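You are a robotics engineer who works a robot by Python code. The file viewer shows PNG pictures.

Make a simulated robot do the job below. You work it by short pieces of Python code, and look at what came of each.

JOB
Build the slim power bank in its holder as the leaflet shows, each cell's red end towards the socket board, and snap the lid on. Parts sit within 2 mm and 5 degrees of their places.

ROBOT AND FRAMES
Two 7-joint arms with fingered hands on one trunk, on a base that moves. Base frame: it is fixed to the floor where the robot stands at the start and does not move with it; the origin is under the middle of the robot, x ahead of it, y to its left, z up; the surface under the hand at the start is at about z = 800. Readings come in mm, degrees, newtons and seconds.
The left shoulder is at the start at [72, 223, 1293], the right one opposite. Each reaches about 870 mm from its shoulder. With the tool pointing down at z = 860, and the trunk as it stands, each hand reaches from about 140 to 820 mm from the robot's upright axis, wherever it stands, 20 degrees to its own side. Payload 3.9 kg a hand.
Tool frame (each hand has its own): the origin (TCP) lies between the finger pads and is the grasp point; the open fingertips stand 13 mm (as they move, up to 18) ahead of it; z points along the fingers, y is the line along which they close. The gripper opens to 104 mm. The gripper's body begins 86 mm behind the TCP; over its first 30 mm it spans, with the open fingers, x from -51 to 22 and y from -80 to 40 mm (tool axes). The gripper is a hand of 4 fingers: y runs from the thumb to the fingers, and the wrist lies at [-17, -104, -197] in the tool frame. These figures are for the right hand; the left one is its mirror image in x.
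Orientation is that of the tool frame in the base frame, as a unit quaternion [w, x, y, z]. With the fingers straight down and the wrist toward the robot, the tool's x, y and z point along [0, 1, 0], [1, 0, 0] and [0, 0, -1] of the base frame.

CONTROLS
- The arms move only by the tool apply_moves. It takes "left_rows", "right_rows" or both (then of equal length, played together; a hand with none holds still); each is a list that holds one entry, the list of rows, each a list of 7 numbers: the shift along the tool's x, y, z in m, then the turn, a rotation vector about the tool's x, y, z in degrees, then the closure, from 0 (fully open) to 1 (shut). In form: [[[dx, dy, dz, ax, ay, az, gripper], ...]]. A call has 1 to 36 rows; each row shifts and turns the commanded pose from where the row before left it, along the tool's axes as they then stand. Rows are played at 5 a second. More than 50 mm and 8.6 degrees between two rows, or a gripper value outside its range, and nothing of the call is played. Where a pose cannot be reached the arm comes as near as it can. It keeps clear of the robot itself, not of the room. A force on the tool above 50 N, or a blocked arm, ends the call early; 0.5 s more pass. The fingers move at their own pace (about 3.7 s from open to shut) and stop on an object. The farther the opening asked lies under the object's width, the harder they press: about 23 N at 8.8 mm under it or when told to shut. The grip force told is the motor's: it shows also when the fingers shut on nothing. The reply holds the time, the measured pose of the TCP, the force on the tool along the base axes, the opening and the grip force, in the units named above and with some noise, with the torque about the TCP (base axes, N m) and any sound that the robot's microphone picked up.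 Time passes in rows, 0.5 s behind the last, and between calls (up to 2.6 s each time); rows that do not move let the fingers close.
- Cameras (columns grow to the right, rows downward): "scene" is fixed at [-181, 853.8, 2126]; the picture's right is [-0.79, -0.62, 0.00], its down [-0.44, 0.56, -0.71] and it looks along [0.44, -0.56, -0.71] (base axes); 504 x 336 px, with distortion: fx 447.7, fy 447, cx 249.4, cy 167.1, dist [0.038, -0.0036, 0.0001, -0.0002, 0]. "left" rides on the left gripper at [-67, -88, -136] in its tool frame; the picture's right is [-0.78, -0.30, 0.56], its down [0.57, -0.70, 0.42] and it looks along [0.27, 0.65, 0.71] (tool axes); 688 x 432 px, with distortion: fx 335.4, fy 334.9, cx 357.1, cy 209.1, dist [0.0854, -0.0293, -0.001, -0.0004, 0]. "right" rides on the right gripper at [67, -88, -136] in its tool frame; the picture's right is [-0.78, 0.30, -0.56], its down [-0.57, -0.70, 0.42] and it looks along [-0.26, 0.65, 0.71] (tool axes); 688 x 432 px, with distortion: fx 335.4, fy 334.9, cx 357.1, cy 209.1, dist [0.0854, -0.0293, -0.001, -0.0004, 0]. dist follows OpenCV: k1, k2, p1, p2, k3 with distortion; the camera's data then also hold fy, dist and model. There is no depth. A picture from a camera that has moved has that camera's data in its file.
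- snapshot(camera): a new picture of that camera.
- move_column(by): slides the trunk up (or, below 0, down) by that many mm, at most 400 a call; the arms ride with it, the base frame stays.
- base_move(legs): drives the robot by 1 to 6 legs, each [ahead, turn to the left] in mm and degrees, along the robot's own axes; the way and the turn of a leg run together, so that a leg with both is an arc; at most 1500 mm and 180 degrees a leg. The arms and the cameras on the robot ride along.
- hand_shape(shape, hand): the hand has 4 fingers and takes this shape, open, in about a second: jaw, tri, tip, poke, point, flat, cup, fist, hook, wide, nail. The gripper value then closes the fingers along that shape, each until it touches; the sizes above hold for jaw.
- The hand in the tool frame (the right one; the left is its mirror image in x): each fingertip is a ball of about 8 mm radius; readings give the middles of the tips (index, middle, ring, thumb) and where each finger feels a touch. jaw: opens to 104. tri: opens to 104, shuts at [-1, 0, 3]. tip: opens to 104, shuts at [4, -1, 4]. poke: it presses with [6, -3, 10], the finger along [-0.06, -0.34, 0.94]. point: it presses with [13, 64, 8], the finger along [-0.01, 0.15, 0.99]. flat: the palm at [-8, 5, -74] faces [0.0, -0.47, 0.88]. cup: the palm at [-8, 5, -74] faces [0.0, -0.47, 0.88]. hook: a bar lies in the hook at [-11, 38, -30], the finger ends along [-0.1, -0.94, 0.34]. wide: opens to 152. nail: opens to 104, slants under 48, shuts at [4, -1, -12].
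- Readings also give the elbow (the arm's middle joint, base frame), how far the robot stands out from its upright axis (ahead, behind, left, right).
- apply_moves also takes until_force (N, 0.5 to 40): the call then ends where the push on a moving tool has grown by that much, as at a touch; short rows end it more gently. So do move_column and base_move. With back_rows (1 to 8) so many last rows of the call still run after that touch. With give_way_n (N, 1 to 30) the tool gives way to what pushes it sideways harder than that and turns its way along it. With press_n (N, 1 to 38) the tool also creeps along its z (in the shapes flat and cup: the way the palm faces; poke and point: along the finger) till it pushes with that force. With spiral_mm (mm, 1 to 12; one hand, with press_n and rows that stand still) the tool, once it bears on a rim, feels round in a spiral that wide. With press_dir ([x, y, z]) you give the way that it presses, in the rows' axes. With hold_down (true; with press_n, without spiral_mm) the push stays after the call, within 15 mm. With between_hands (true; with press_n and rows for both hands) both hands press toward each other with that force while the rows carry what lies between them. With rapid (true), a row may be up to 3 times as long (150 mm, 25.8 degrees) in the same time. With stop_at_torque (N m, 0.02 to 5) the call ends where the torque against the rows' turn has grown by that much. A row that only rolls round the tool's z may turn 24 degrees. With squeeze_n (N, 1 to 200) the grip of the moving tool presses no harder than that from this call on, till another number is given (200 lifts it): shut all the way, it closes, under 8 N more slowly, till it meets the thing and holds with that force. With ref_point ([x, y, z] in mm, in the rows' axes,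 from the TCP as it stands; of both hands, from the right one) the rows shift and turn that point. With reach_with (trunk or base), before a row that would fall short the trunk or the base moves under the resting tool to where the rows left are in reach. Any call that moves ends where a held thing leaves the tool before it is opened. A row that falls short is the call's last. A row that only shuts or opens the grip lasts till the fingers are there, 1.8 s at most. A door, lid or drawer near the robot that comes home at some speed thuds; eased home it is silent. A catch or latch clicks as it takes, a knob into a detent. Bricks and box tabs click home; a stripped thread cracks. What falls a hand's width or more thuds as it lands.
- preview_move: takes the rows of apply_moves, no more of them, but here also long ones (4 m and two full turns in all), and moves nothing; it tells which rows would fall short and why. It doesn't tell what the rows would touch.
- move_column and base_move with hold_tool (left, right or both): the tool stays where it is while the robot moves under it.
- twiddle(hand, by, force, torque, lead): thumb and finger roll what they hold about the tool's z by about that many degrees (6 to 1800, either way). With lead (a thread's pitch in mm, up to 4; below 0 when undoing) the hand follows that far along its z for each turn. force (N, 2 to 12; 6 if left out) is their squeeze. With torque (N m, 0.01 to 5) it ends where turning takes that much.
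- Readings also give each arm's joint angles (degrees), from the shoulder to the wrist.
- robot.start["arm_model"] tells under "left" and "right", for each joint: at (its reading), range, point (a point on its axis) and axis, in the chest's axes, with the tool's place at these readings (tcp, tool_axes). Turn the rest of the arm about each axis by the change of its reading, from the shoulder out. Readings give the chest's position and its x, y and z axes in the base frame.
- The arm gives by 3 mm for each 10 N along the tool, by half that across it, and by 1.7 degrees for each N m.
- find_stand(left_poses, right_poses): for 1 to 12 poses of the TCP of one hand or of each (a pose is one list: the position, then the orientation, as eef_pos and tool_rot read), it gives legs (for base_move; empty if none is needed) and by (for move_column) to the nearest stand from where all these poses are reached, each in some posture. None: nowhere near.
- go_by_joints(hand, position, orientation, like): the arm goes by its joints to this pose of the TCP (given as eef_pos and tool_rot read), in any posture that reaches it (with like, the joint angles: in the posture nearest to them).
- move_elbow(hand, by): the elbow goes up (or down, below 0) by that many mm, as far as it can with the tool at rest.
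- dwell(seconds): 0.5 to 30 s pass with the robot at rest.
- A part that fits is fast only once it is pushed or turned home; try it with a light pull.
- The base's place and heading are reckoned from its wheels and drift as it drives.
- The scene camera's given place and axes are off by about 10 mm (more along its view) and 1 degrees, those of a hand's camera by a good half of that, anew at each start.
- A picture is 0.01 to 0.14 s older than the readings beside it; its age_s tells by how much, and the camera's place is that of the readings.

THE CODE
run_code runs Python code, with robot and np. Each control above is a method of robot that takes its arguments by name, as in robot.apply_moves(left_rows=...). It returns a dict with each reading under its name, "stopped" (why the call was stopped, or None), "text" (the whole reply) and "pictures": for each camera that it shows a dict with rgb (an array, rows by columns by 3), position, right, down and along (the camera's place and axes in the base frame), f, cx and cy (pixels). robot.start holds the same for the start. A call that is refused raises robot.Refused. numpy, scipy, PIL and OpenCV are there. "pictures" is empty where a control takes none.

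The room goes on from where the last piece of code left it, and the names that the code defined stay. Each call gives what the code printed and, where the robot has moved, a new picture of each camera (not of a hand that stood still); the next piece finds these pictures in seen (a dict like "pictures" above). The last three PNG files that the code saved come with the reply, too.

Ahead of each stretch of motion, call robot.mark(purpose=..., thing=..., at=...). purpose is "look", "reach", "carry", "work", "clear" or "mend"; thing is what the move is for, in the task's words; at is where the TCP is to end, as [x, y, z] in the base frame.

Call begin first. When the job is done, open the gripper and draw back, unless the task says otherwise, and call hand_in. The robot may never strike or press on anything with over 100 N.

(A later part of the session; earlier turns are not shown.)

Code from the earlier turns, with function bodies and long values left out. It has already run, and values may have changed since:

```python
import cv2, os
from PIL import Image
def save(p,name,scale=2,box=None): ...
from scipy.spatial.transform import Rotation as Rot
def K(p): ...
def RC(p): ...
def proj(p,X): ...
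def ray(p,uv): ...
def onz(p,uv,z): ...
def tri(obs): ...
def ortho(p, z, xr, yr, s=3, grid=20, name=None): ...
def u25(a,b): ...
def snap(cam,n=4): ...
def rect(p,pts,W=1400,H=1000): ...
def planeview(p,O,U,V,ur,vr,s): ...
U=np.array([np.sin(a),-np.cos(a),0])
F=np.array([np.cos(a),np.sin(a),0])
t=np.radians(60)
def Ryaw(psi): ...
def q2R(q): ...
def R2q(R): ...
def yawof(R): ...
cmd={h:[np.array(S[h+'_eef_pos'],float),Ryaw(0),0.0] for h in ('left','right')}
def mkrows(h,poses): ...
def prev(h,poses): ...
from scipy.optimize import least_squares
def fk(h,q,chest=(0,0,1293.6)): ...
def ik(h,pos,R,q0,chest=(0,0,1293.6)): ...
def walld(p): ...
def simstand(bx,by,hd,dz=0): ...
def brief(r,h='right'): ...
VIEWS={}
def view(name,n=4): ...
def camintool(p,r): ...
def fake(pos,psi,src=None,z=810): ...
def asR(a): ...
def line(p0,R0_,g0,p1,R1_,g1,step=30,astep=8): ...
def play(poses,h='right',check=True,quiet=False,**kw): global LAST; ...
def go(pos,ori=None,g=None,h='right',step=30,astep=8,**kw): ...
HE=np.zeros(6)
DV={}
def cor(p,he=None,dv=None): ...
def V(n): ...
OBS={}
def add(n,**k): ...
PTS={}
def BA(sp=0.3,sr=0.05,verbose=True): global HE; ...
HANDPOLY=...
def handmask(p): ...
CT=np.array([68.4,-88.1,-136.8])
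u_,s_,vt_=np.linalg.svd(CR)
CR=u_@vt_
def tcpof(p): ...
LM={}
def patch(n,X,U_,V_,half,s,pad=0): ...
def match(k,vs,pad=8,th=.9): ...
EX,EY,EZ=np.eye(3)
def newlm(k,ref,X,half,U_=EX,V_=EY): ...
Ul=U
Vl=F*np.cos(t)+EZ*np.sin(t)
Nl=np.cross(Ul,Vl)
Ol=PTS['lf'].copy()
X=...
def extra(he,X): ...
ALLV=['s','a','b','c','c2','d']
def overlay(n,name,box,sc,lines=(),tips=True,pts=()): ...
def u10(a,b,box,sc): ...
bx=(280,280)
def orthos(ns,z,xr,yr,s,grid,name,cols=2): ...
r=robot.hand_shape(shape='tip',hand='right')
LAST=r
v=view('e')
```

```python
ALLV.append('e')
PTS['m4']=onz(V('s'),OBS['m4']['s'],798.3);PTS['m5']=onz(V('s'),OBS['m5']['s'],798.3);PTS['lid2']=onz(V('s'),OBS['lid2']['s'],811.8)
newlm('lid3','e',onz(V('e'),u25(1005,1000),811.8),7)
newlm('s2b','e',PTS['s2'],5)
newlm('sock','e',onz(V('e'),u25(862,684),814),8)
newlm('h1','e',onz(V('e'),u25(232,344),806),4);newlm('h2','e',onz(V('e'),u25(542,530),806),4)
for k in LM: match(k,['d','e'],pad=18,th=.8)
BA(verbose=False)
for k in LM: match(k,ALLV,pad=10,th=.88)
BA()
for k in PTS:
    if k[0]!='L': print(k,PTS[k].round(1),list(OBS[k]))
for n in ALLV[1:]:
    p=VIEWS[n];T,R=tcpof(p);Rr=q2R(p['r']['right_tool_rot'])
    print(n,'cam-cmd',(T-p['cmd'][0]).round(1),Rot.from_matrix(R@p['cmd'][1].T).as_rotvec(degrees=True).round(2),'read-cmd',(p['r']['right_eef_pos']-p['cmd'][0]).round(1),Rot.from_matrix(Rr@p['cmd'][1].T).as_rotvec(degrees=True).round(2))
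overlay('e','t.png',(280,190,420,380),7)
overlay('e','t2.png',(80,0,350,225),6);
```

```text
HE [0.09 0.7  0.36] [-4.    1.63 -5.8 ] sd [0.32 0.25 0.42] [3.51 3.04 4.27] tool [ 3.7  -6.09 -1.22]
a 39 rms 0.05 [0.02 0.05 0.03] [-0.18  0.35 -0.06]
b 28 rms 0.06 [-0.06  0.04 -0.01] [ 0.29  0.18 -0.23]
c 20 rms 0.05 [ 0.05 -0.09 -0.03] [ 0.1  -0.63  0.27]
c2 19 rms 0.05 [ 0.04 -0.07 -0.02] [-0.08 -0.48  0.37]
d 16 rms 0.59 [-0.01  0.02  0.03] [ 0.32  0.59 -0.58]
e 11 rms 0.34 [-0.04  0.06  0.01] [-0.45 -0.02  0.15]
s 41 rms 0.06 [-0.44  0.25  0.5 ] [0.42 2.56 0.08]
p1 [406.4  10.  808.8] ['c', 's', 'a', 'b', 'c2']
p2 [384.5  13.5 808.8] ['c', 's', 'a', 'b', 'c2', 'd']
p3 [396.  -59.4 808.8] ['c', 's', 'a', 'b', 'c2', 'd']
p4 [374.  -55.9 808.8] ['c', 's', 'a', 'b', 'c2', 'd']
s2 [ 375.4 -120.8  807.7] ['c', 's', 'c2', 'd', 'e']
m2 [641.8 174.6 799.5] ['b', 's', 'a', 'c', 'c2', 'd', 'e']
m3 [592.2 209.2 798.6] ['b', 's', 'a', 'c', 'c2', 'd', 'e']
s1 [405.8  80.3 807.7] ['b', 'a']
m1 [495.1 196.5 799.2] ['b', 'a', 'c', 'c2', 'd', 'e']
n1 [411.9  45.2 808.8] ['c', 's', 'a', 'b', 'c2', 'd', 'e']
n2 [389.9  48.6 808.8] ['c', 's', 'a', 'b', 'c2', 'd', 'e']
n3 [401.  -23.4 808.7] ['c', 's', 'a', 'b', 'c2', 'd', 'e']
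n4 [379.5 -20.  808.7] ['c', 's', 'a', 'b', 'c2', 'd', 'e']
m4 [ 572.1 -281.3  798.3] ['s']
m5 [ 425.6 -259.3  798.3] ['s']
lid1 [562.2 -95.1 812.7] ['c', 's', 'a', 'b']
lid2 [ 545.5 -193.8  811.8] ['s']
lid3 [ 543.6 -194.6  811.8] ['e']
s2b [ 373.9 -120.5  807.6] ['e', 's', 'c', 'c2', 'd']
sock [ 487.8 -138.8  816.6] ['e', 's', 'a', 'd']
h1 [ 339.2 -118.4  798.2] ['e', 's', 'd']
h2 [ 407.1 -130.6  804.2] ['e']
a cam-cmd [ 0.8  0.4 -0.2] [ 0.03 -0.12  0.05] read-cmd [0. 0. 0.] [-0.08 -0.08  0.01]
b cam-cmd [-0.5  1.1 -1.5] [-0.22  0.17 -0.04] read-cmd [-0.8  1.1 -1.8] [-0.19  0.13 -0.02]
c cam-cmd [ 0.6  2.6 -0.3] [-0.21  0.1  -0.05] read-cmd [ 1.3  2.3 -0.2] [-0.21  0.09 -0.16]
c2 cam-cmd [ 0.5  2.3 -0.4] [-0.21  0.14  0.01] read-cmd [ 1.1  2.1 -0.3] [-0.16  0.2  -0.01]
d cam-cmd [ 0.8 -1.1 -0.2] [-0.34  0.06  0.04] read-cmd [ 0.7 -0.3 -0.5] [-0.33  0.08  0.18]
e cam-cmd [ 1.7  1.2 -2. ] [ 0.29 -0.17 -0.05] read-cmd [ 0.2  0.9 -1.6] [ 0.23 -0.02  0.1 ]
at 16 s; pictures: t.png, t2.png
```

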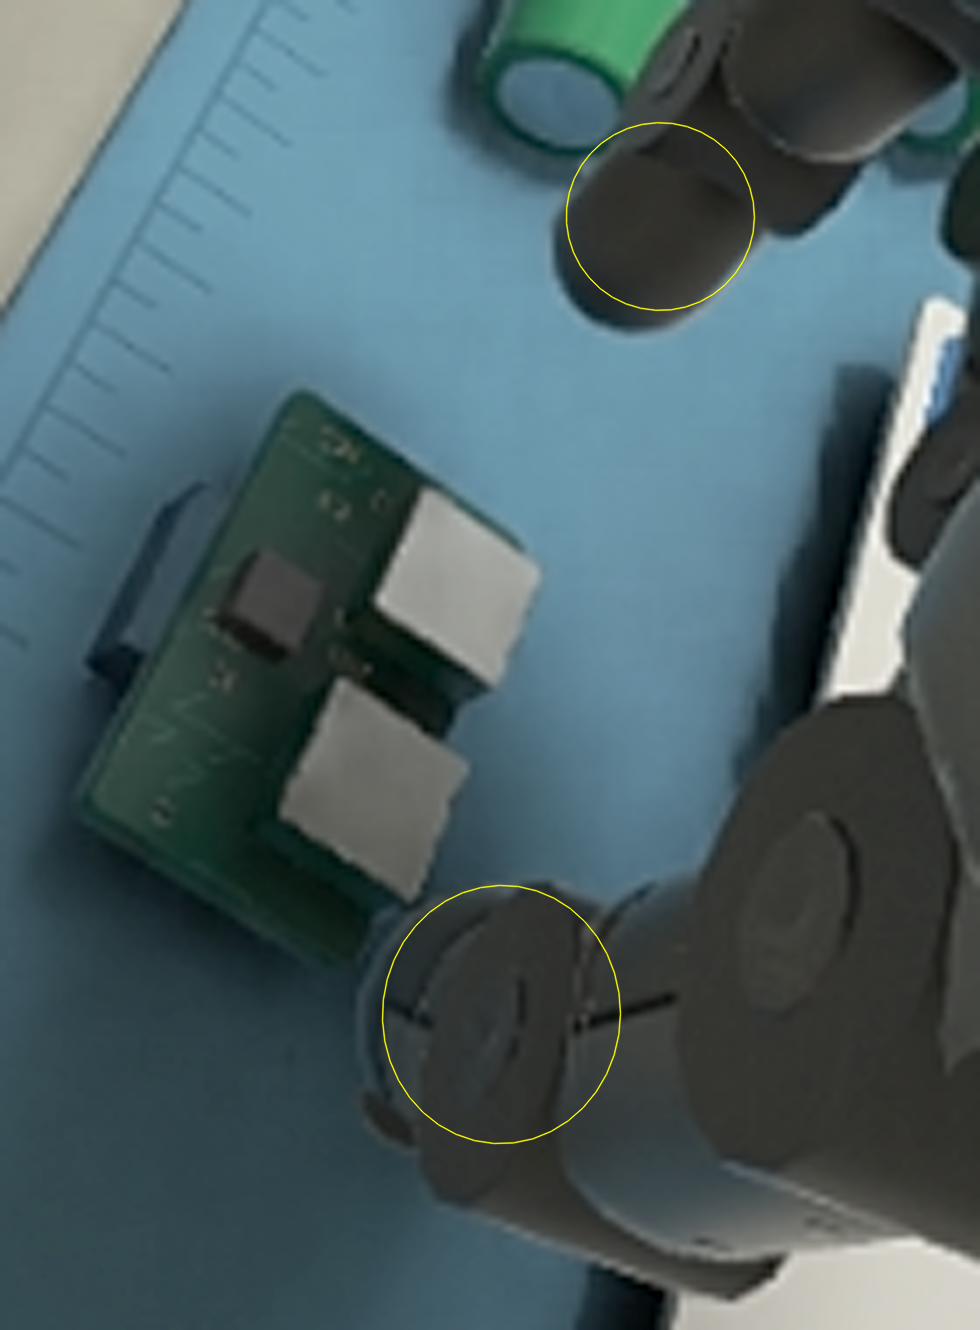

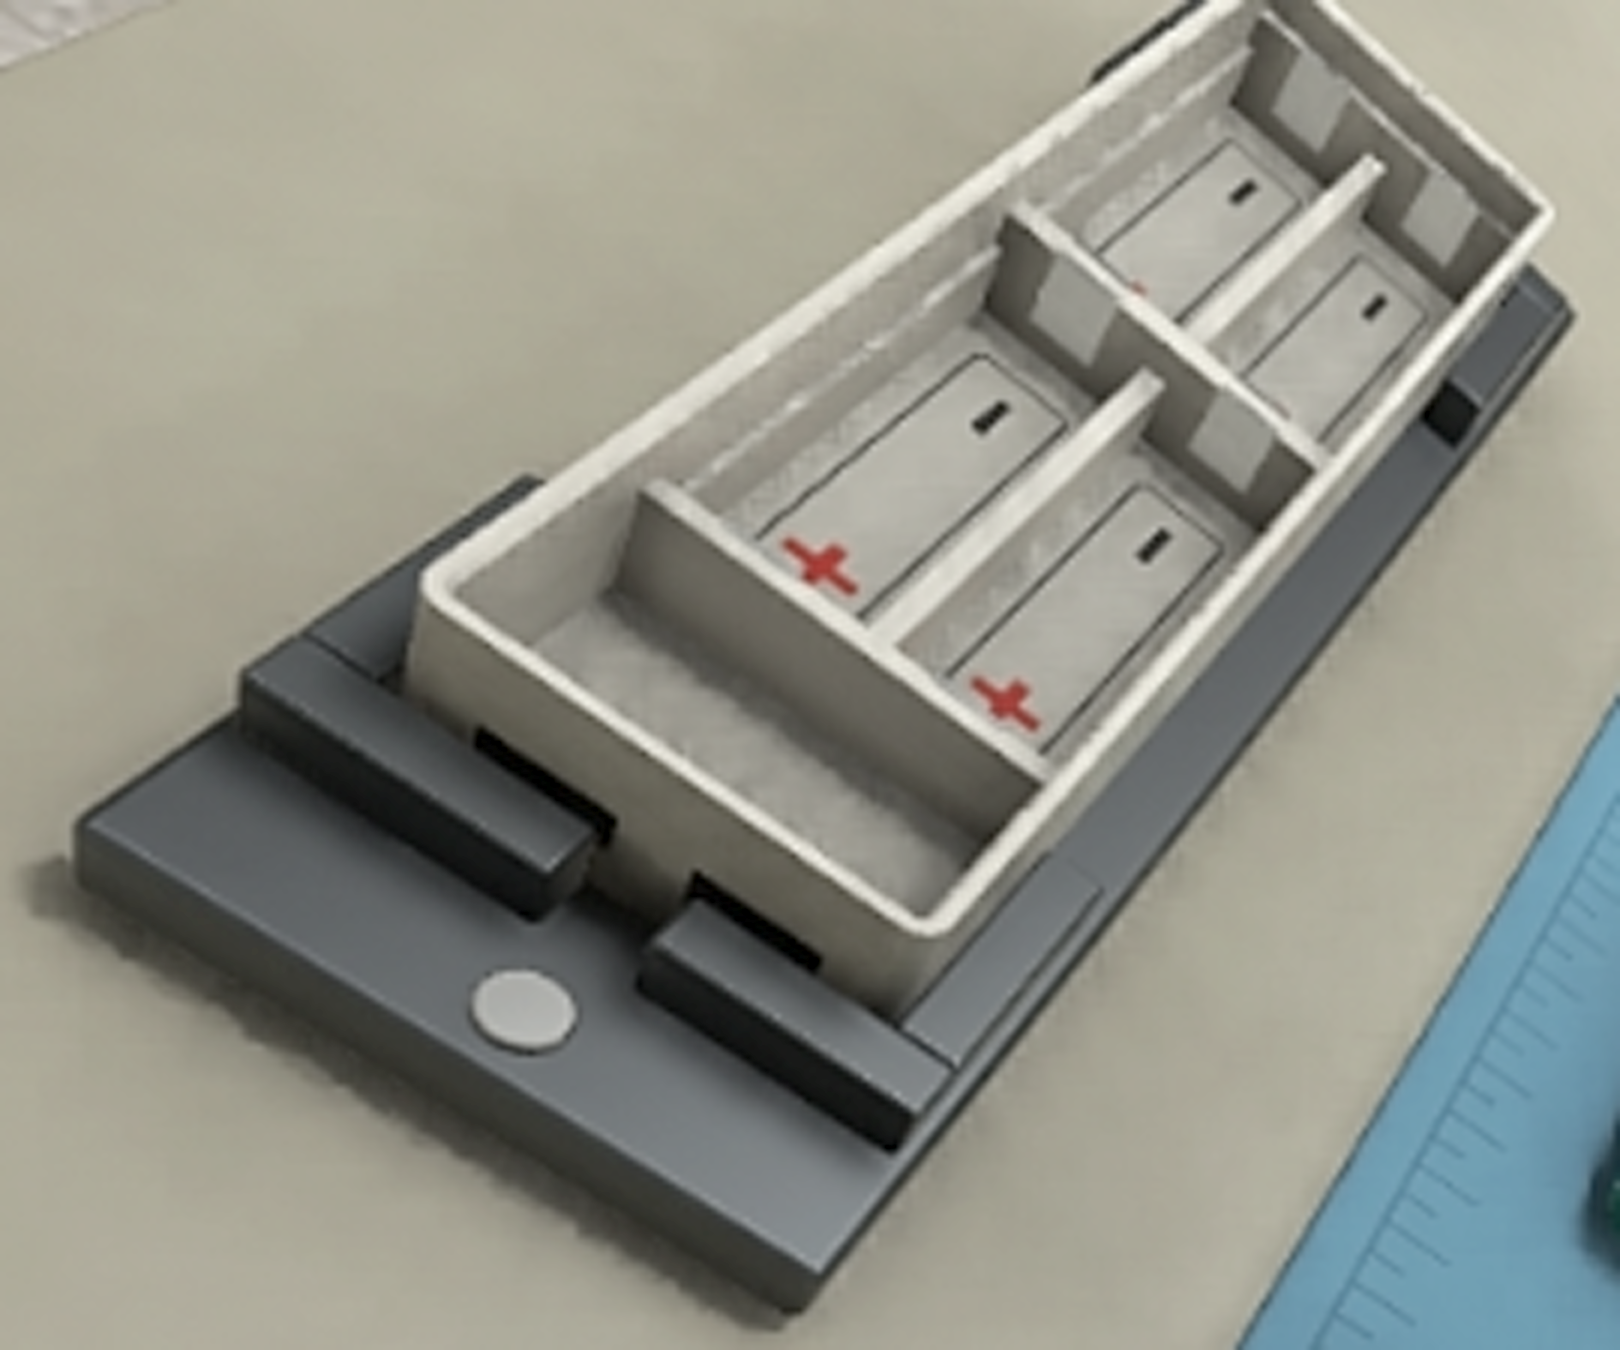

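```python
for k in ('h1','h2','s2b','lid2'): LM.pop(k);OBS.pop(k);PTS.pop(k)
from scipy.ndimage import map_coordinates, gaussian_filter1d
def findedge(p,uv,nrm,rng=3,pol=None,w=(1/3,1/3,1/3)):
    ts=np.arange(-rng-1,rng+1.01,.25);G=uv[:,None,:]+ts[None,:,None]*nrm[:,None,:]
    im=cv2.remap(p['rgb'].astype(np.float32),G[...,0].astype(np.float32),G[...,1].astype(np.float32),cv2.INTER_CUBIC)
    d=gaussian_filter1d(im,2,axis=1,order=1)*4
    if pol is None: g=np.linalg.norm(d,axis=2)/1.7
    else:
        pol=np.broadcast_to(pol,len(uv));g=np.where(pol[:,None]==0,np.linalg.norm(d,axis=2)/1.7,(d@np.array(w))*pol[:,None])
    g=g[:,4:-4];ts=ts[4:-4];i=g.argmax(1);ok=(i>0)&(i<len(ts)-1);i=np.clip(i,1,len(ts)-2);a=np.arange(len(uv))
    den=g[a,i-1]+g[a,i+1]-2*g[a,i];t_=ts[i]+.25*np.clip((g[a,i-1]-g[a,i+1])/(2*den-1e-9),-1,1)
    ok&=(uv[:,0]>4)&(uv[:,0]<683)&(uv[:,1]>4)&(uv[:,1]<427)
    return uv+t_[:,None]*nrm,g[a,i]*ok
TIPO=[]
def tipobs(n,i,a0=100,a1=215,off=(-2,3),rad=None):
    p=cor(VIEWS[n]);T,R=tcpof(VIEWS[n]);t_=np.array(p['r']['right_fingertips'][i]);c=T+R@t_;uv=proj(p,c)+off
    rp=335*7.3/np.linalg.norm(c-p['position'])
    th=np.radians(np.linspace(a0,a1,20));N=np.c_[np.cos(th),np.sin(th)]
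    e,g=findedge(p,uv+rp*N,N,4,1);e=e[g>8]
    TIPO.append((n,t_,e));return len(e)
print(tipobs('c2',0,85,200),tipobs('c2',1,60,200),tipobs('d',0,100,205),tipobs('d',1,60,200),tipobs('e',0,45,205),tipobs('a',0,90,200),tipobs('a',1,70,190),tipobs('b',2,120,210))
def tipres(he,rad,off=np.zeros(3),sel=None):
    out=[]
    for n,t_,e in (TIPO if sel is None else [TIPO[sel]]):
        p=cor(VIEWS[n],he);T,R=tcpof(VIEWS[n]);c=T+R@(t_+off)-p['position']
        out.append(np.linalg.norm(np.cross(ray(p,e),c),axis=1)-rad)
    return np.concatenate(out)
BA()
for j in range(len(TIPO)):
    s=least_squares(lambda x:tipres(HE,x[0],np.array([x[1],0,x[2]]),j),[7.5,0,0],loss='soft_l1',f_scale=.15);print(TIPO[j][0],TIPO[j][1],s.x.round(2),s.fun.std().round(2))
```

```text
20 20 20 20 20 20 20 17
HE [0.07 0.7  0.37] [-4.08  1.81 -5.6 ] sd [0.32 0.25 0.42] [3.51 3.04 4.27] tool [ 3.61 -6.11 -0.96]
a 39 rms 0.05 [0.02 0.05 0.03] [-0.18  0.36 -0.06]
b 28 rms 0.06 [-0.06  0.04 -0.01] [ 0.29  0.19 -0.22]
c 19 rms 0.05 [ 0.05 -0.09 -0.03] [ 0.1  -0.63  0.27]
c2 18 rms 0.05 [ 0.04 -0.07 -0.02] [-0.07 -0.48  0.36]
d 14 rms 0.09 [-0.01  0.03  0.04] [ 0.31  0.53 -0.48]
e 9 rms 0.14 [-0.04  0.05  0.  ] [-0.46  0.04  0.08]
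s 39 rms 0.05 [-0.45  0.25  0.5 ] [0.43 2.55 0.05]
c2 [12.  58.8  3.4] [ 7.48 -0.56  2.4 ] 0.07
c2 [-11.   60.1   3.8] [ 7.41 -1.12  3.57] 0.13
d [11.6 52.7  3.9] [ 9.95 -2.24  0.82] 0.44
d [-11.   52.4   3.6] [ 7.36 -1.18  3.61] 0.09
e [10.1 32.8  3.6] [ 7.29 -2.01  5.48] 0.09
a [12.  58.8  3.4] [ 7.5  -0.42  2.39] 0.08
a [-11.   60.1   3.8] [ 7.58 -1.23  3.3 ] 0.12
b [-35.3  59.5  -0.1] [5.04 0.33 7.56] 0.47
at 16 s; pictures: none, as the robot has not moved
```

```python
TIPO=[TIPO[i] for i in (0,1,5,6)]
def extra(he,X):
    r=[]
    for grp,sd in ((('m1','m2','m3','m4','m5'),.6),(('p1','p2','p3','p4','n1','n2','n3','n4'),.15),(('s1','s2'),.2)):
        z=np.array([X[k][2] for k in grp if k in X])
        if len(z): r.append((z-z.mean())/sd)
    r.append(tipres(he,7.5)/3)
    return np.concatenate(r)
BA()
print({k:PTS[k].round(1) for k in ('m1','m2','p3','p4','s1','s2','lid1','sock')})
def seg(a,b,pol=0,ds=1.5,trim=1.0):
    a=np.array(a,float);b=np.array(b,float);return (a,b,pol,trim)
def sample(segs,ns):
    X=[];Tn=[];Po=[]
    for (a,b,pol,trim),n in zip(segs,ns):
        L=np.linalg.norm(b-a);t_=np.linspace(trim/L,1-trim/L,n)[:,None];X.append(a+(b-a)*t_);Tn.append(np.tile((b-a)/L,(n,1)));Po.append(np.full(n,pol))
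    return np.concatenate(X),np.concatenate(Tn),np.concatenate(Po)
# pol=+1: brighter on the left of a->b as seen from above (inside of a CCW loop)
def edgefit(model,x0,views,prior=None,rngs=(3,2,1.5),gmin=5,usemask=False,verbose=True):
    x=np.array(x0,float);x0=x.copy();ps={n:V(n) for n in views}
    ns={n:[max(3,int(np.linalg.norm(s[1]-s[0])/1.0)) for s in model(x,n)] for n in views}
    for rg in rngs:
        D={}
        for n,p in ps.items():
            X,Tn,Po=sample(model(x,n),ns[n]);uv=proj(p,X);d=proj(p,X+.1*Tn)-uv;d/=np.linalg.norm(d,axis=1)[:,None]+1e-12
            N=np.c_[d[:,1],-d[:,0]];e,g=findedge(p,uv,N,rg,Po);ok=g>gmin
            if usemask:
                m=VIEWS[n].get('mask');m=handmask(VIEWS[n]) if m is None else m
                ok&=m[np.clip(uv[:,1],0,431).astype(int),np.clip(uv[:,0],0,687).astype(int)]==0
            D[n]=(e,N,ok)
        def f(x):
            r=[(((proj(p,sample(model(x,n),ns[n])[0])-D[n][0])*D[n][1]).sum(1))[D[n][2]] for n,p in ps.items()]
            r=np.concatenate(r);r=r/(1+(r/.4)**2)**.35
            return r if prior is None else np.r_[r,(x-x0)/np.array(prior)*.5]
        s=least_squares(f,x);x=s.x
    if verbose: print('n',len(s.fun),'rms',s.fun.std().round(2),'sd',(np.sqrt(np.diag(np.linalg.pinv(s.jac.T@s.jac)))*.5).round(2))
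    return x
def frame(x,y,z,yaw,rx=0,ry=0):
    R=Rot.from_euler('ZYX',[yaw,ry,rx],degrees=True).as_matrix();O=np.array([x,y,z]);return lambda *a:O+R@np.array(a,float)
def rectseg(T,u0,u1,v0,v1,z,pol,trim=1,which=(0,1,2,3)):
    c=[T(u0,v0,z),T(u1,v0,z),T(u1,v1,z),T(u0,v1,z)];return [seg(c[i],c[(i+1)%4],pol,trim=trim) for i in which]
def shellm(x,n):
    T=frame(*x[:4]);L,W,w,uc1,zc,uc2,zr,tc1,tc2,tr=x[4:]
    s=rectseg(T,-L,L,-W,W,0,1,4)+rectseg(T,-L+w,L-w,-W+w,W-w,0,-1,3)
    s+=[seg(T(uc1+tc1,-20,zc),T(uc1+tc1,20,zc),1)]
    for a,b in ((-21,-16.5),(16.5,21),(-6,-2),(2,6)):
        s+=[seg(T(uc1,b,zc),T(uc1,a,zc),1,trim=.3),seg(T(uc2,b,zc),T(uc2,a,zc),1,trim=.3),seg(T(uc2+tc2,a,zc),T(uc2+tc2,b,zc),1,trim=.3)]
    for a,b in ((-75,-22),(-3,48)): s+=rectseg(T,a,b,-tr,tr,zr,1,1,(0,2))
    return s
SH=edgefit(shellm,[390,-20,832,-98.8,86.5,24.3,2,55,-4,-14,-10,2.5,3.5,1.3],['s','b','c','c2','d'],rngs=(3,2,1.5,1.5));print(SH.round(2))
TS=frame(*SH[:4])
def boardm(x,n):
    T=frame(*x[:4]);L,W,h,a,b,c,d=x[4:11]
    s=rectseg(T,a,b,c,d,h,1,1,(0,1,2,3) if n in 'sde' else (2,))
    if n in 'se': s+=rectseg(T,a,b,-d,-c,h,1)
    s+=[seg(T(3,W,0),T(-L,W,0),-1)]
    if n in 'sd': s+=[seg(T(L,W,0),T(3,W,0),-1),seg(T(L,-1,0),T(L,3,0),-1,trim=.2),seg(T(L,18.5,0),T(L,20.5,0),-1,trim=.2)]
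    if n in 'sde': s+=[seg(T(-L,W,-1.6),T(-L,12,-1.6),-1),seg(T(-L,-W,-1.6),T(3,-W,-1.6),0)]
    return s
BD=edgefit(boardm,[481,-147.3,811,-9.3,13.2,21.5,7,-1,13,3.7,16.3],['s','b','c','d','e'],rngs=(3,2,1.5,1.5),gmin=3);print(BD.round(2))
L_=lambda segs:[s[:2] for s in segs]
overlay('e','t.png',(280,230,380,340),9,L_(boardm(BD,'e')),tips=False)
overlay('c','t2.png',(100,110,245,400),5,L_(shellm(SH,'c')),tips=False);
```

```text
HE [0.17 0.66 0.27] [-2.96  0.07 -7.34] sd [0.29 0.24 0.38] [1.12 1.47 0.94] tool [ 4.19 -5.68 -3.57]
a 39 rms 0.05 [0.03 0.05 0.03] [-0.22  0.38 -0.06]
b 28 rms 0.06 [-0.06  0.04 -0.01] [ 0.23  0.16 -0.22]
c 19 rms 0.05 [ 0.05 -0.09 -0.03] [ 0.1  -0.65  0.26]
c2 18 rms 0.05 [ 0.04 -0.08 -0.02] [-0.08 -0.5   0.36]
d 14 rms 0.09 [-0.01  0.02  0.03] [ 0.35  0.53 -0.49]
e 9 rms 0.14 [-0.04  0.05 -0.  ] [-0.39  0.08  0.09]
s 39 rms 0.05 [-0.44  0.25  0.51] [0.14 2.69 0.05]
{'m1': array([495.7, 196.8, 801.4]), 'm2': array([642.3, 174.5, 801.7]), 'p3': array([396.1, -58.9, 811.1]), 'p4': array([374. , -55.4, 811.1]), 's1': array([406.1,  80.7, 810.1]), 's2': array([ 375.3, -120.3,  810.1]), 'lid1': array([562.1, -95. , 815. ]), 'sock': array([ 487.6, -138.6,  819. ])}
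n 5576 rms 0.2 sd [0.01 0.02 0.06 0.01 0.02 0.01 0.01 0.05 0.11 0.07 0.09 0.05 0.07 0.01]
[390.74 -19.75 830.86 -98.74  86.31  24.15   1.99  53.77  -6.   -16.17
 -10.9    2.77   3.76   1.37]
n 460 rms 0.19 sd [0.12 0.04 0.14 0.18 0.11 0.04 0.15 0.14 0.14 0.05 0.05]
[ 4.8029e+02 -1.4691e+02  8.1210e+02 -1.0430e+01  1.3590e+01  2.1900e+01
  6.7100e+00 -5.7000e-01  1.2980e+01  3.6800e+00  1.6470e+01]
at 16 s; pictures: t.png, t2.png
```

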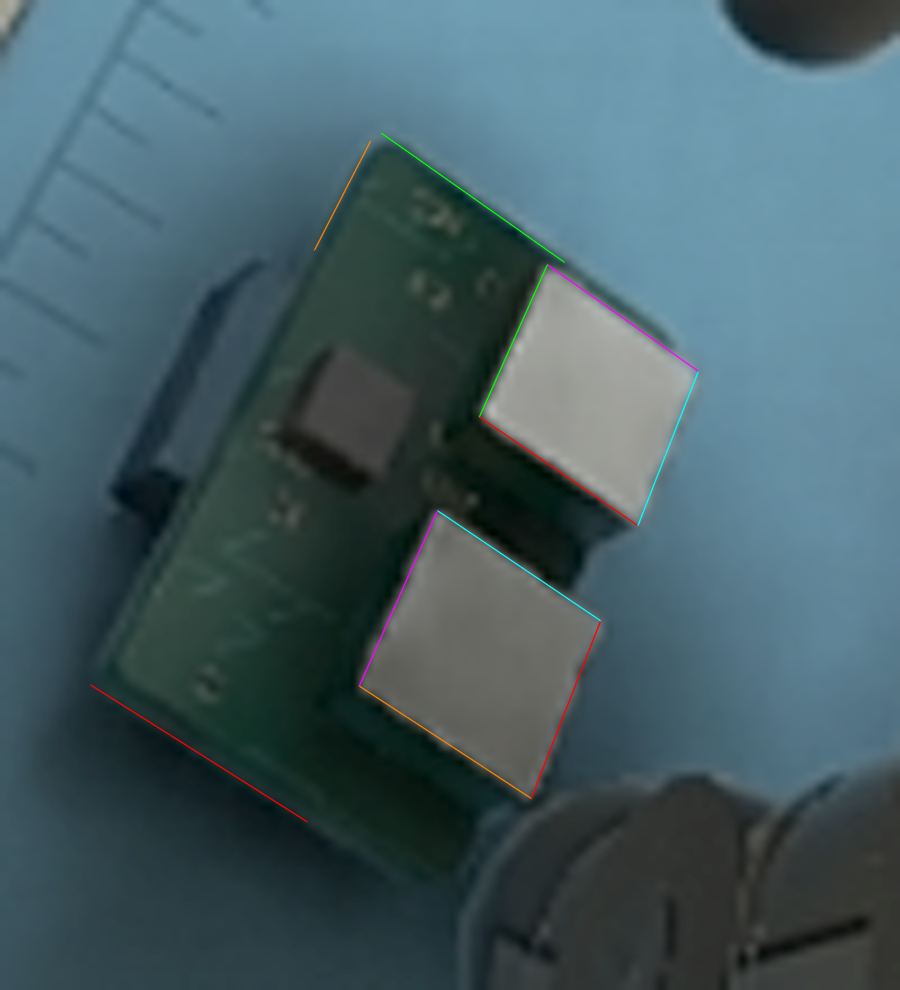

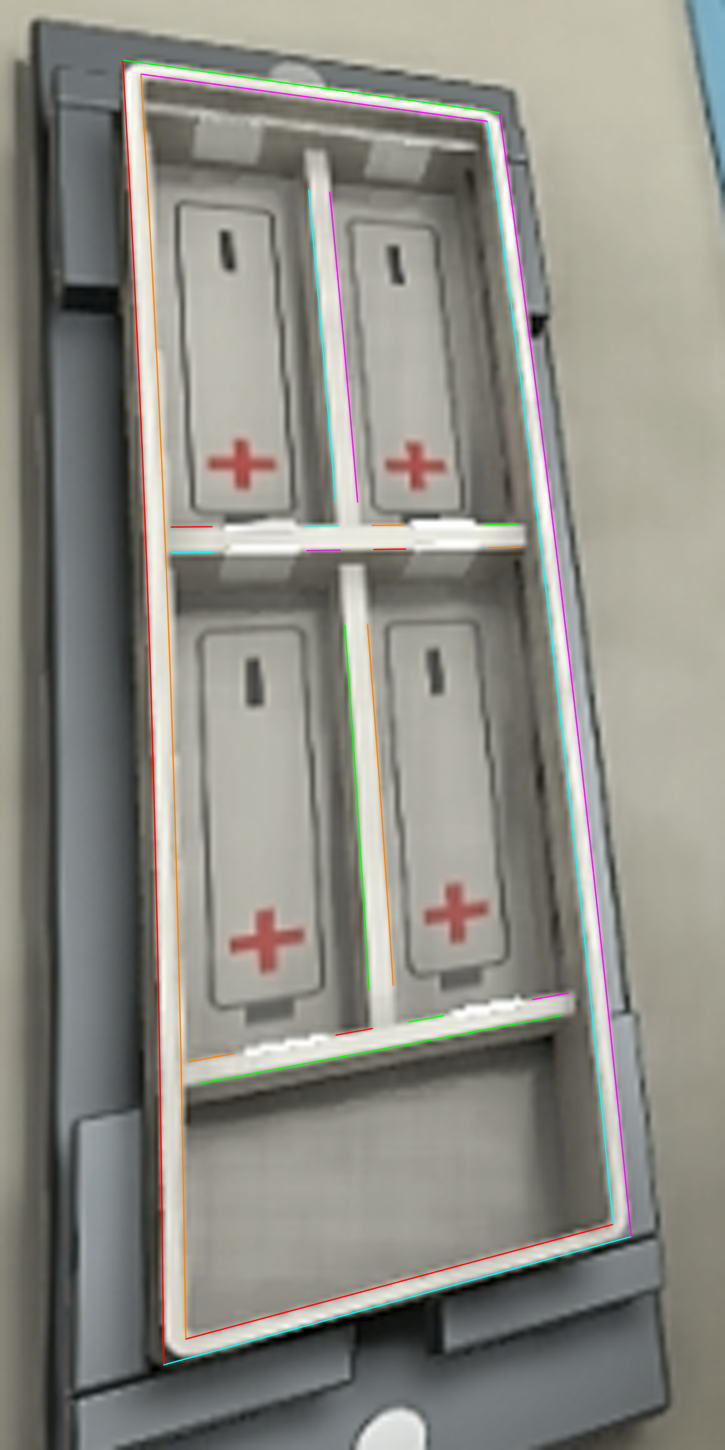

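```python
np.set_printoptions(suppress=True,linewidth=160)
TB=frame(*BD[:4])
def truetcp(n):
    # tool pose from the refined camera pose
    q=V(n);Rc=Rot.from_rotvec(HE[:3]).as_matrix().T@RC(q);pos=q['position']-Rc.T@HE[3:];R=Rc.T@CR;return pos-R@CT,R
def locate(n,pad=14,th=.85,skip=()):
    DV[n]=np.zeros(6)
    for it in range(2):
        for k in LM:
            if k not in GONE and k not in skip and len(OBS[k])>=2: match(k,[n],pad=pad if it==0 else 6,th=th)
        ks=[k for k in LM if n in OBS[k]]
        if not ks: break
        X=np.array([PTS[k] for k in ks]);uv=np.array([OBS[k][n] for k in ks])
        def f(d):
            e=((proj(cor(VIEWS[n],HE,d),X)-uv)/.25).ravel()
            return np.r_[e/(1+(e/2)**2)**.35,d[:3]/np.radians(.08),d[3:]/.5]
        DV[n]=least_squares(f,DV[n],x_scale='jac').x
    T,R=truetcp(n)
    print(n,ks,'res',(np.abs(proj(V(n),X)-uv).max(1).round(1) if ks else None),'DV',np.degrees(DV[n][:3]).round(2),DV[n][3:].round(2))
    print('  tcp',T.round(2),'yaw',round(yawof(R),2),'z',R[:,2].round(4),'minus cmd',(T-VIEWS[n]['cmd'][0]).round(2))
    return T,R
GONE={'sock'}
Rg=Ryaw(68.9);Pg=TB(4.5,0,7.9)-Rg@np.array([4.75,-.25,3.45]);print(Pg)
robot.mark(purpose='reach',thing='socket board',at=Pg.tolist())
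T,R=truetcp('e');err=T-cmd['right'][0];print(err)
go(Pg+[0,0,7]-0.5*err,Rg,g=0.58,step=8,astep=4);view('f');locate('f')
overlay('f','t.png',(300,190,430,380),7,L_(boardm(BD,'e')));
```

```text
[ 489.23306441 -149.20366464  823.45413097]
[ 1.11865379  1.3700974  -1.9451293 ]
t: 16.9
right_eef_pos: [489.5, -150.7, 832.1]
right_tool_rot: [-0.001, 0.183, 0.983, -0.002]
right_wrist_force: [0.2, 0.4, 0.6]
right_ft_torque: [-0.01, -0.01, -0.02]
right_width: 43.7
right_gripper_force: 0.2
right_shape: tip
right_fingertips: [[9.4, 28.7, 3.5], [-11.7, -2.6, -46.1], [-31.1, -7.4, -53.6], [0.5, -31.3, 2.6]]
right_joint angles: [1.0, 28.4, -4.9, 101.2, 61.2, -81.2, -62.8]
right_elbow: [116.2, -219.4, 1037.9]
right joints allow a turn about the tool's z of: [80.0, -160.0]
robot x, y, heading: [34.6, 141.0, -3.9]
chest position: [36.2, 140.7, 1291.4]
f ['s2', 'm2', 'm3', 'n1', 'n3', 'n4', 'L22'] res [0.1 0.1 0.2 0.  0.  0.1 0.6] DV [-0.07  0.07  0.03] [-0.48  1.34  0.01]
  tcp [ 489.05 -149.87  830.69] yaw 68.85 z [-0.0024 -0.0066 -1.    ] minus cmd [ 0.38  0.02 -0.73]
at 17 s; pictures: scene, right, t.png
```

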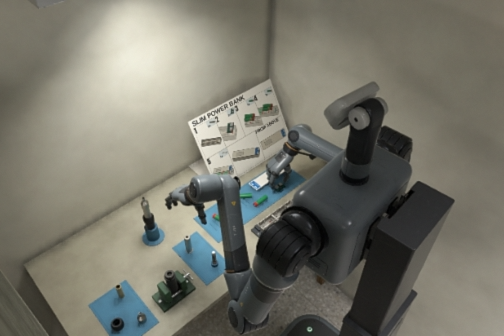

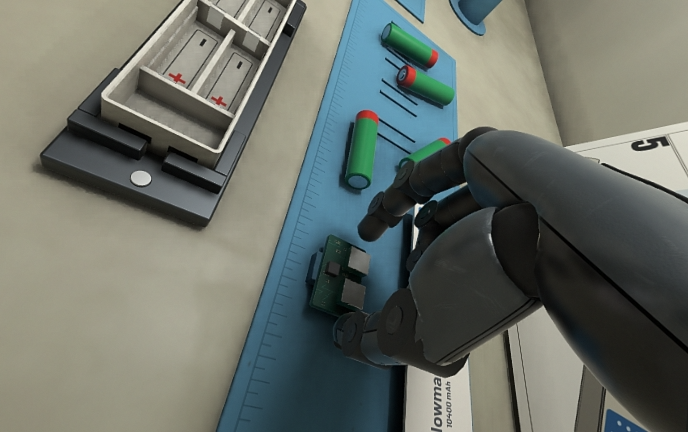

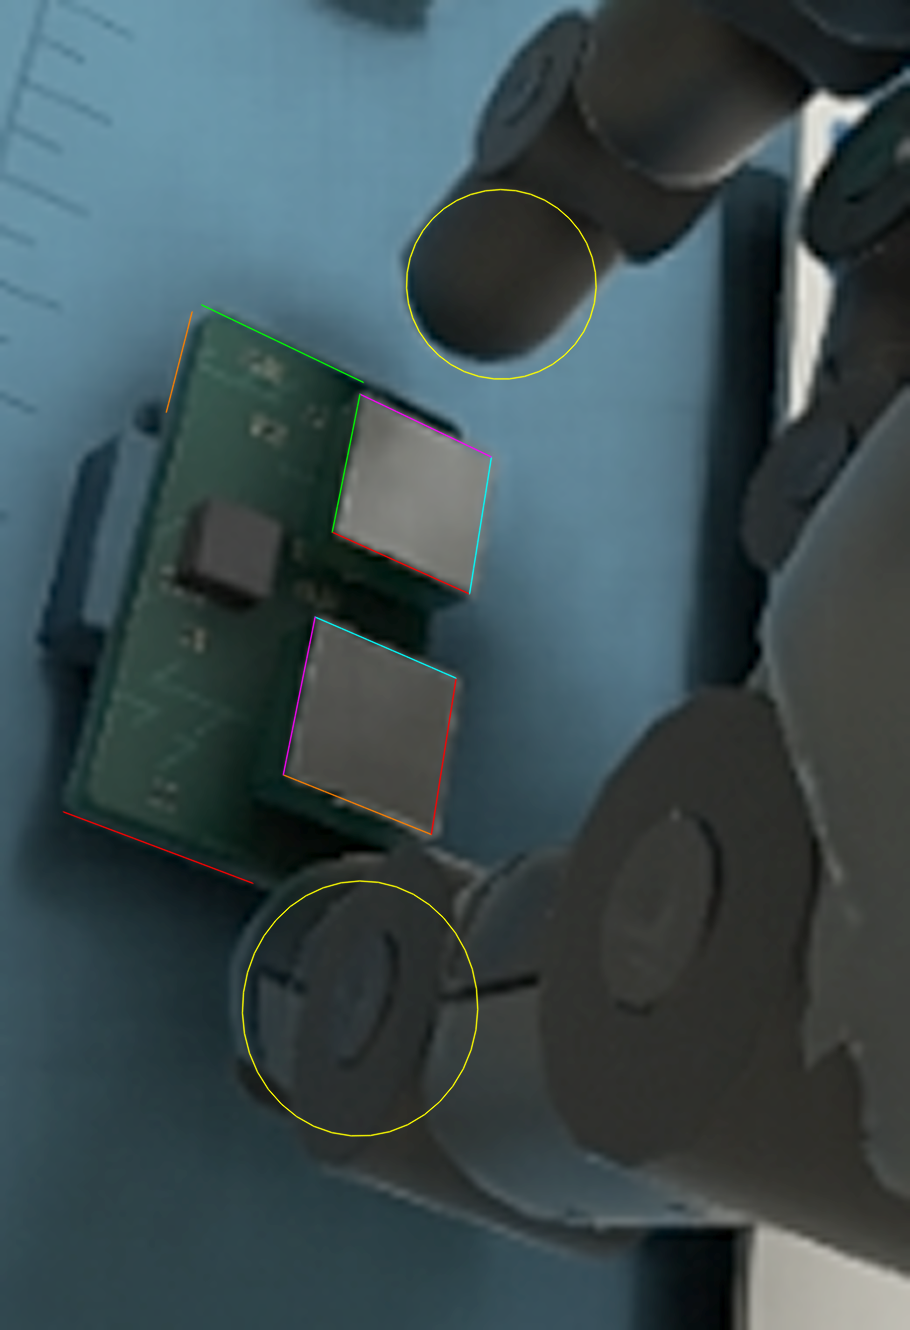

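```python
T,R=truetcp('f');tgt=Pg+[0.1,.4,-.5]
go(cmd['right'][0]+tgt-T,step=4,quiet=True);view('g');locate('g')
def hold(n,g=None,**kw):
    p,R,g0=cmd['right'];return play([(p,R,g0 if g is None else g)]*n,check=False,**kw)
hold(3,1.0,squeeze_n=5);view('h');locate('h')
Image.fromarray(np.hstack([overlay(n,None,(300,190,430,380),6,L_(boardm(BD,'e'))) for n in 'gh'])).save('t.png')
```

```text
g ['s2', 'm2', 'm3', 'n3', 'n4', 'L22'] res [0.1 0.4 0.1 0.  0.1 0.5] DV [ 0.04 -0.01  0.  ] [-0.4   0.62  0.02]
  tcp [ 489.93 -148.38  823.  ] yaw 68.93 z [ 0.0002 -0.006  -1.    ] minus cmd [ 0.97  0.45 -0.69]
t: 19.0
right_eef_pos: [488.8, -148.4, 824.2]
right_tool_rot: [0.0, 0.183, 0.983, -0.002]
right_wrist_force: [-0.1, -0.3, 3.6]
right_mean force: [-0.18, 0.28, 1.71]
right_ft_torque: [0.0, 0.02, 0.0]
right_width: 30.8
right_gripper_force: 4.9
right_shape: tip
right_fingertips: [[8.7, 21.1, 3.6], [-11.3, -3.2, -53.5], [-30.0, -7.1, -61.0], [0.1, -23.7, 3.1]]
right_touch: [[8.1, 17.7, 8.0], -, -, [0.5, -18.9, 6.4]]
right_joint angles: [1.1, 28.1, -5.4, 100.2, 61.0, -80.3, -63.6]
right_elbow: [117.0, -222.6, 1037.4]
right joints allow a turn about the tool's z of: [80.0, -150.0]
robot x, y, heading: [34.5, 141.0, -3.9]
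chest position: [35.9, 141.0, 1291.4]
h ['s2', 'm2', 'm3', 'n3', 'n4', 'L22'] res [0.1 0.5 0.1 0.  0.1 0.4] DV [0.1  0.07 0.02] [-0.23  0.6  -0.44]
  tcp [ 489.69 -147.97  824.11] yaw 68.91 z [ 0.0014 -0.0047 -1.    ] minus cmd [0.74 0.85 0.43]
at 19 s; pictures: scene, right, t.png
```

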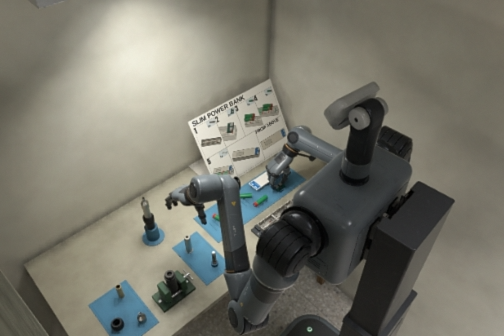

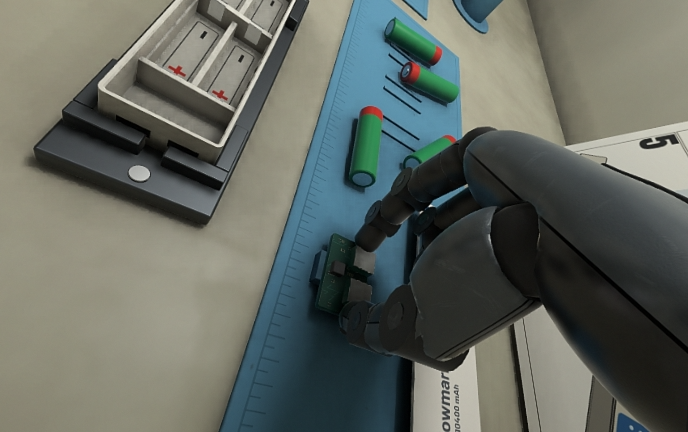

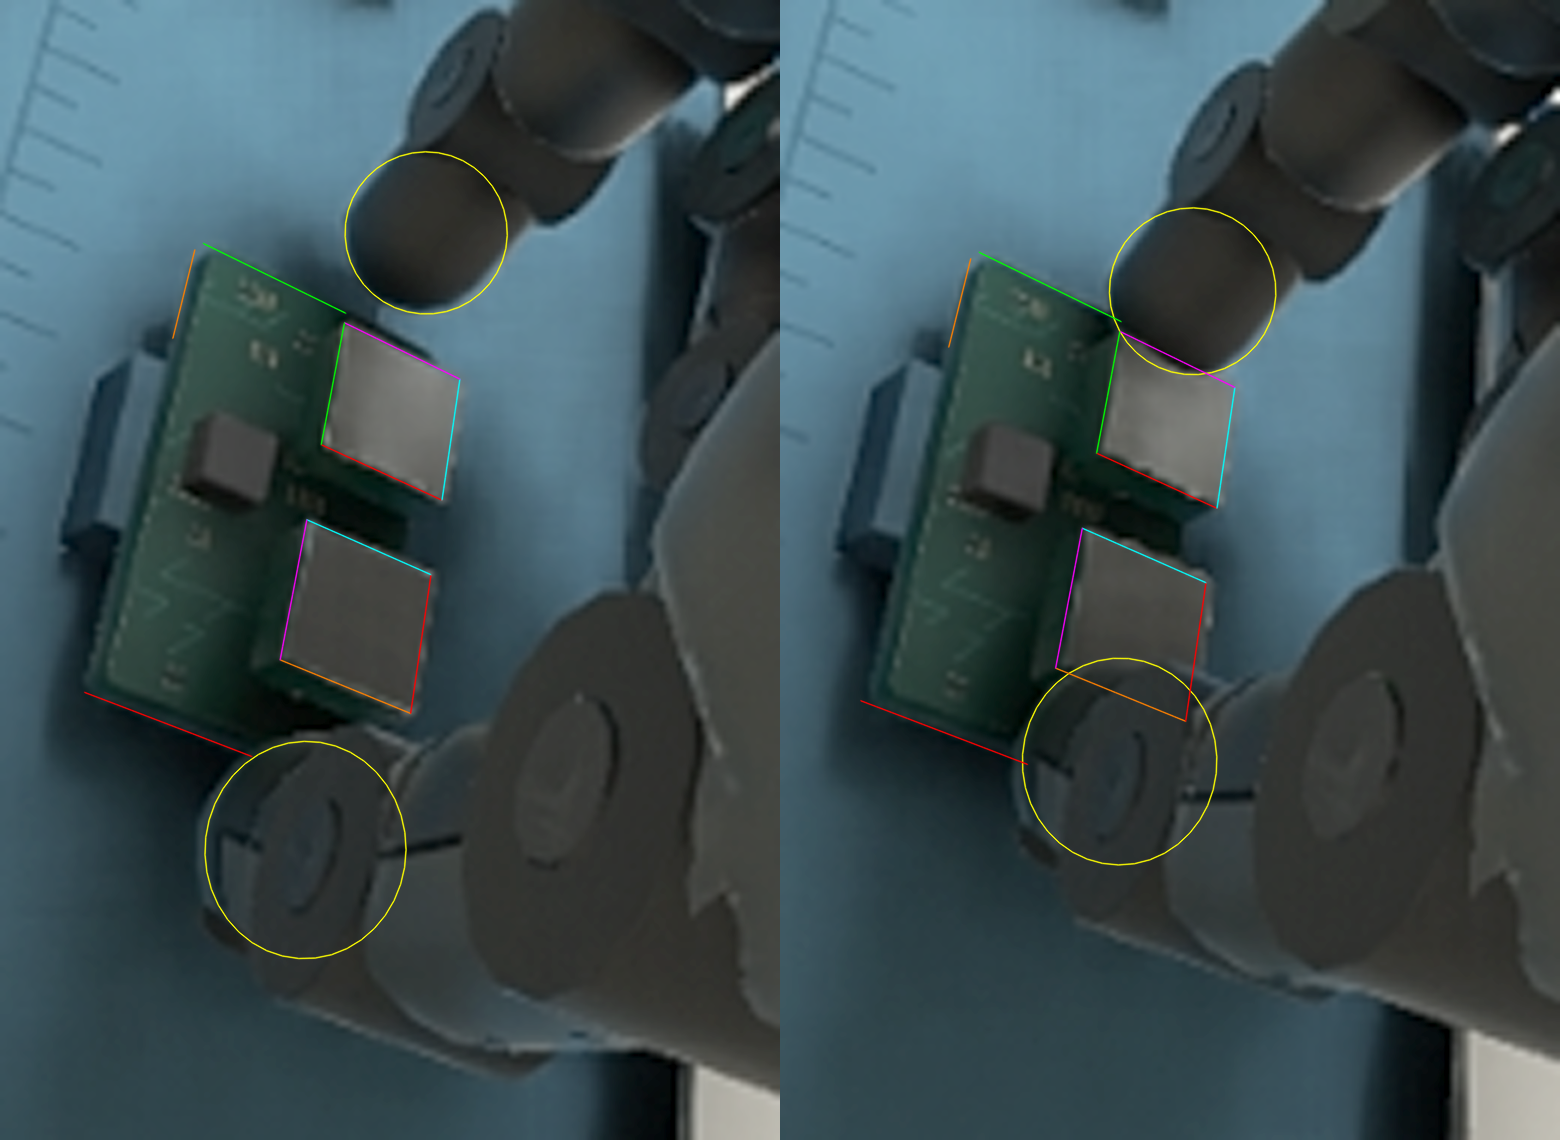

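```python
robot.mark(purpose='carry',thing='socket board',at=[380,-98,843])
go(cmd['right'][0]+[0,0,7],step=2.5);view('i');locate('i')
Image.fromarray(np.hstack([overlay(n,None,(300,190,430,380),6,L_(boardm(BD,'e'))) for n in 'hi'])).save('t.png')
```

```text
t: 20.1
right_eef_pos: [488.1, -147.9, 830.6]
right_tool_rot: [0.0, 0.183, 0.983, -0.002]
right_wrist_force: [-0.5, 0.7, 0.4]
right_ft_torque: [-0.05, 0.0, 0.03]
right_width: 29.7
right_gripper_force: 5.4
right_shape: tip
right_fingertips: [[9.3, 21.1, 4.0], [-11.0, -2.8, -55.4], [-30.8, -6.1, -62.1], [0.1, -23.7, 3.1]]
right_touch: [[7.9, 14.9, 5.5], -, -, [0.8, -18.3, 5.6]]
right_joint angles: [0.9, 28.4, -5.2, 101.3, 61.1, -80.9, -62.9]
right_elbow: [114.7, -223.1, 1036.5]
right joints allow a turn about the tool's z of: [80.0, -160.0]
robot x, y, heading: [34.6, 141.0, -3.9]
chest position: [36.6, 140.7, 1291.4]
i ['s2', 'm2', 'm3', 'n3', 'n4', 'L22'] res [0.1 0.4 0.1 0.  0.  0.4] DV [0.11 0.03 0.05] [-0.41 -0.35 -0.42]
  tcp [ 489.3  -148.35  828.99] yaw 68.91 z [-0.0001 -0.0065 -1.    ] minus cmd [ 0.34  0.47 -1.69]
at 20 s; pictures: scene, right, t.png
```

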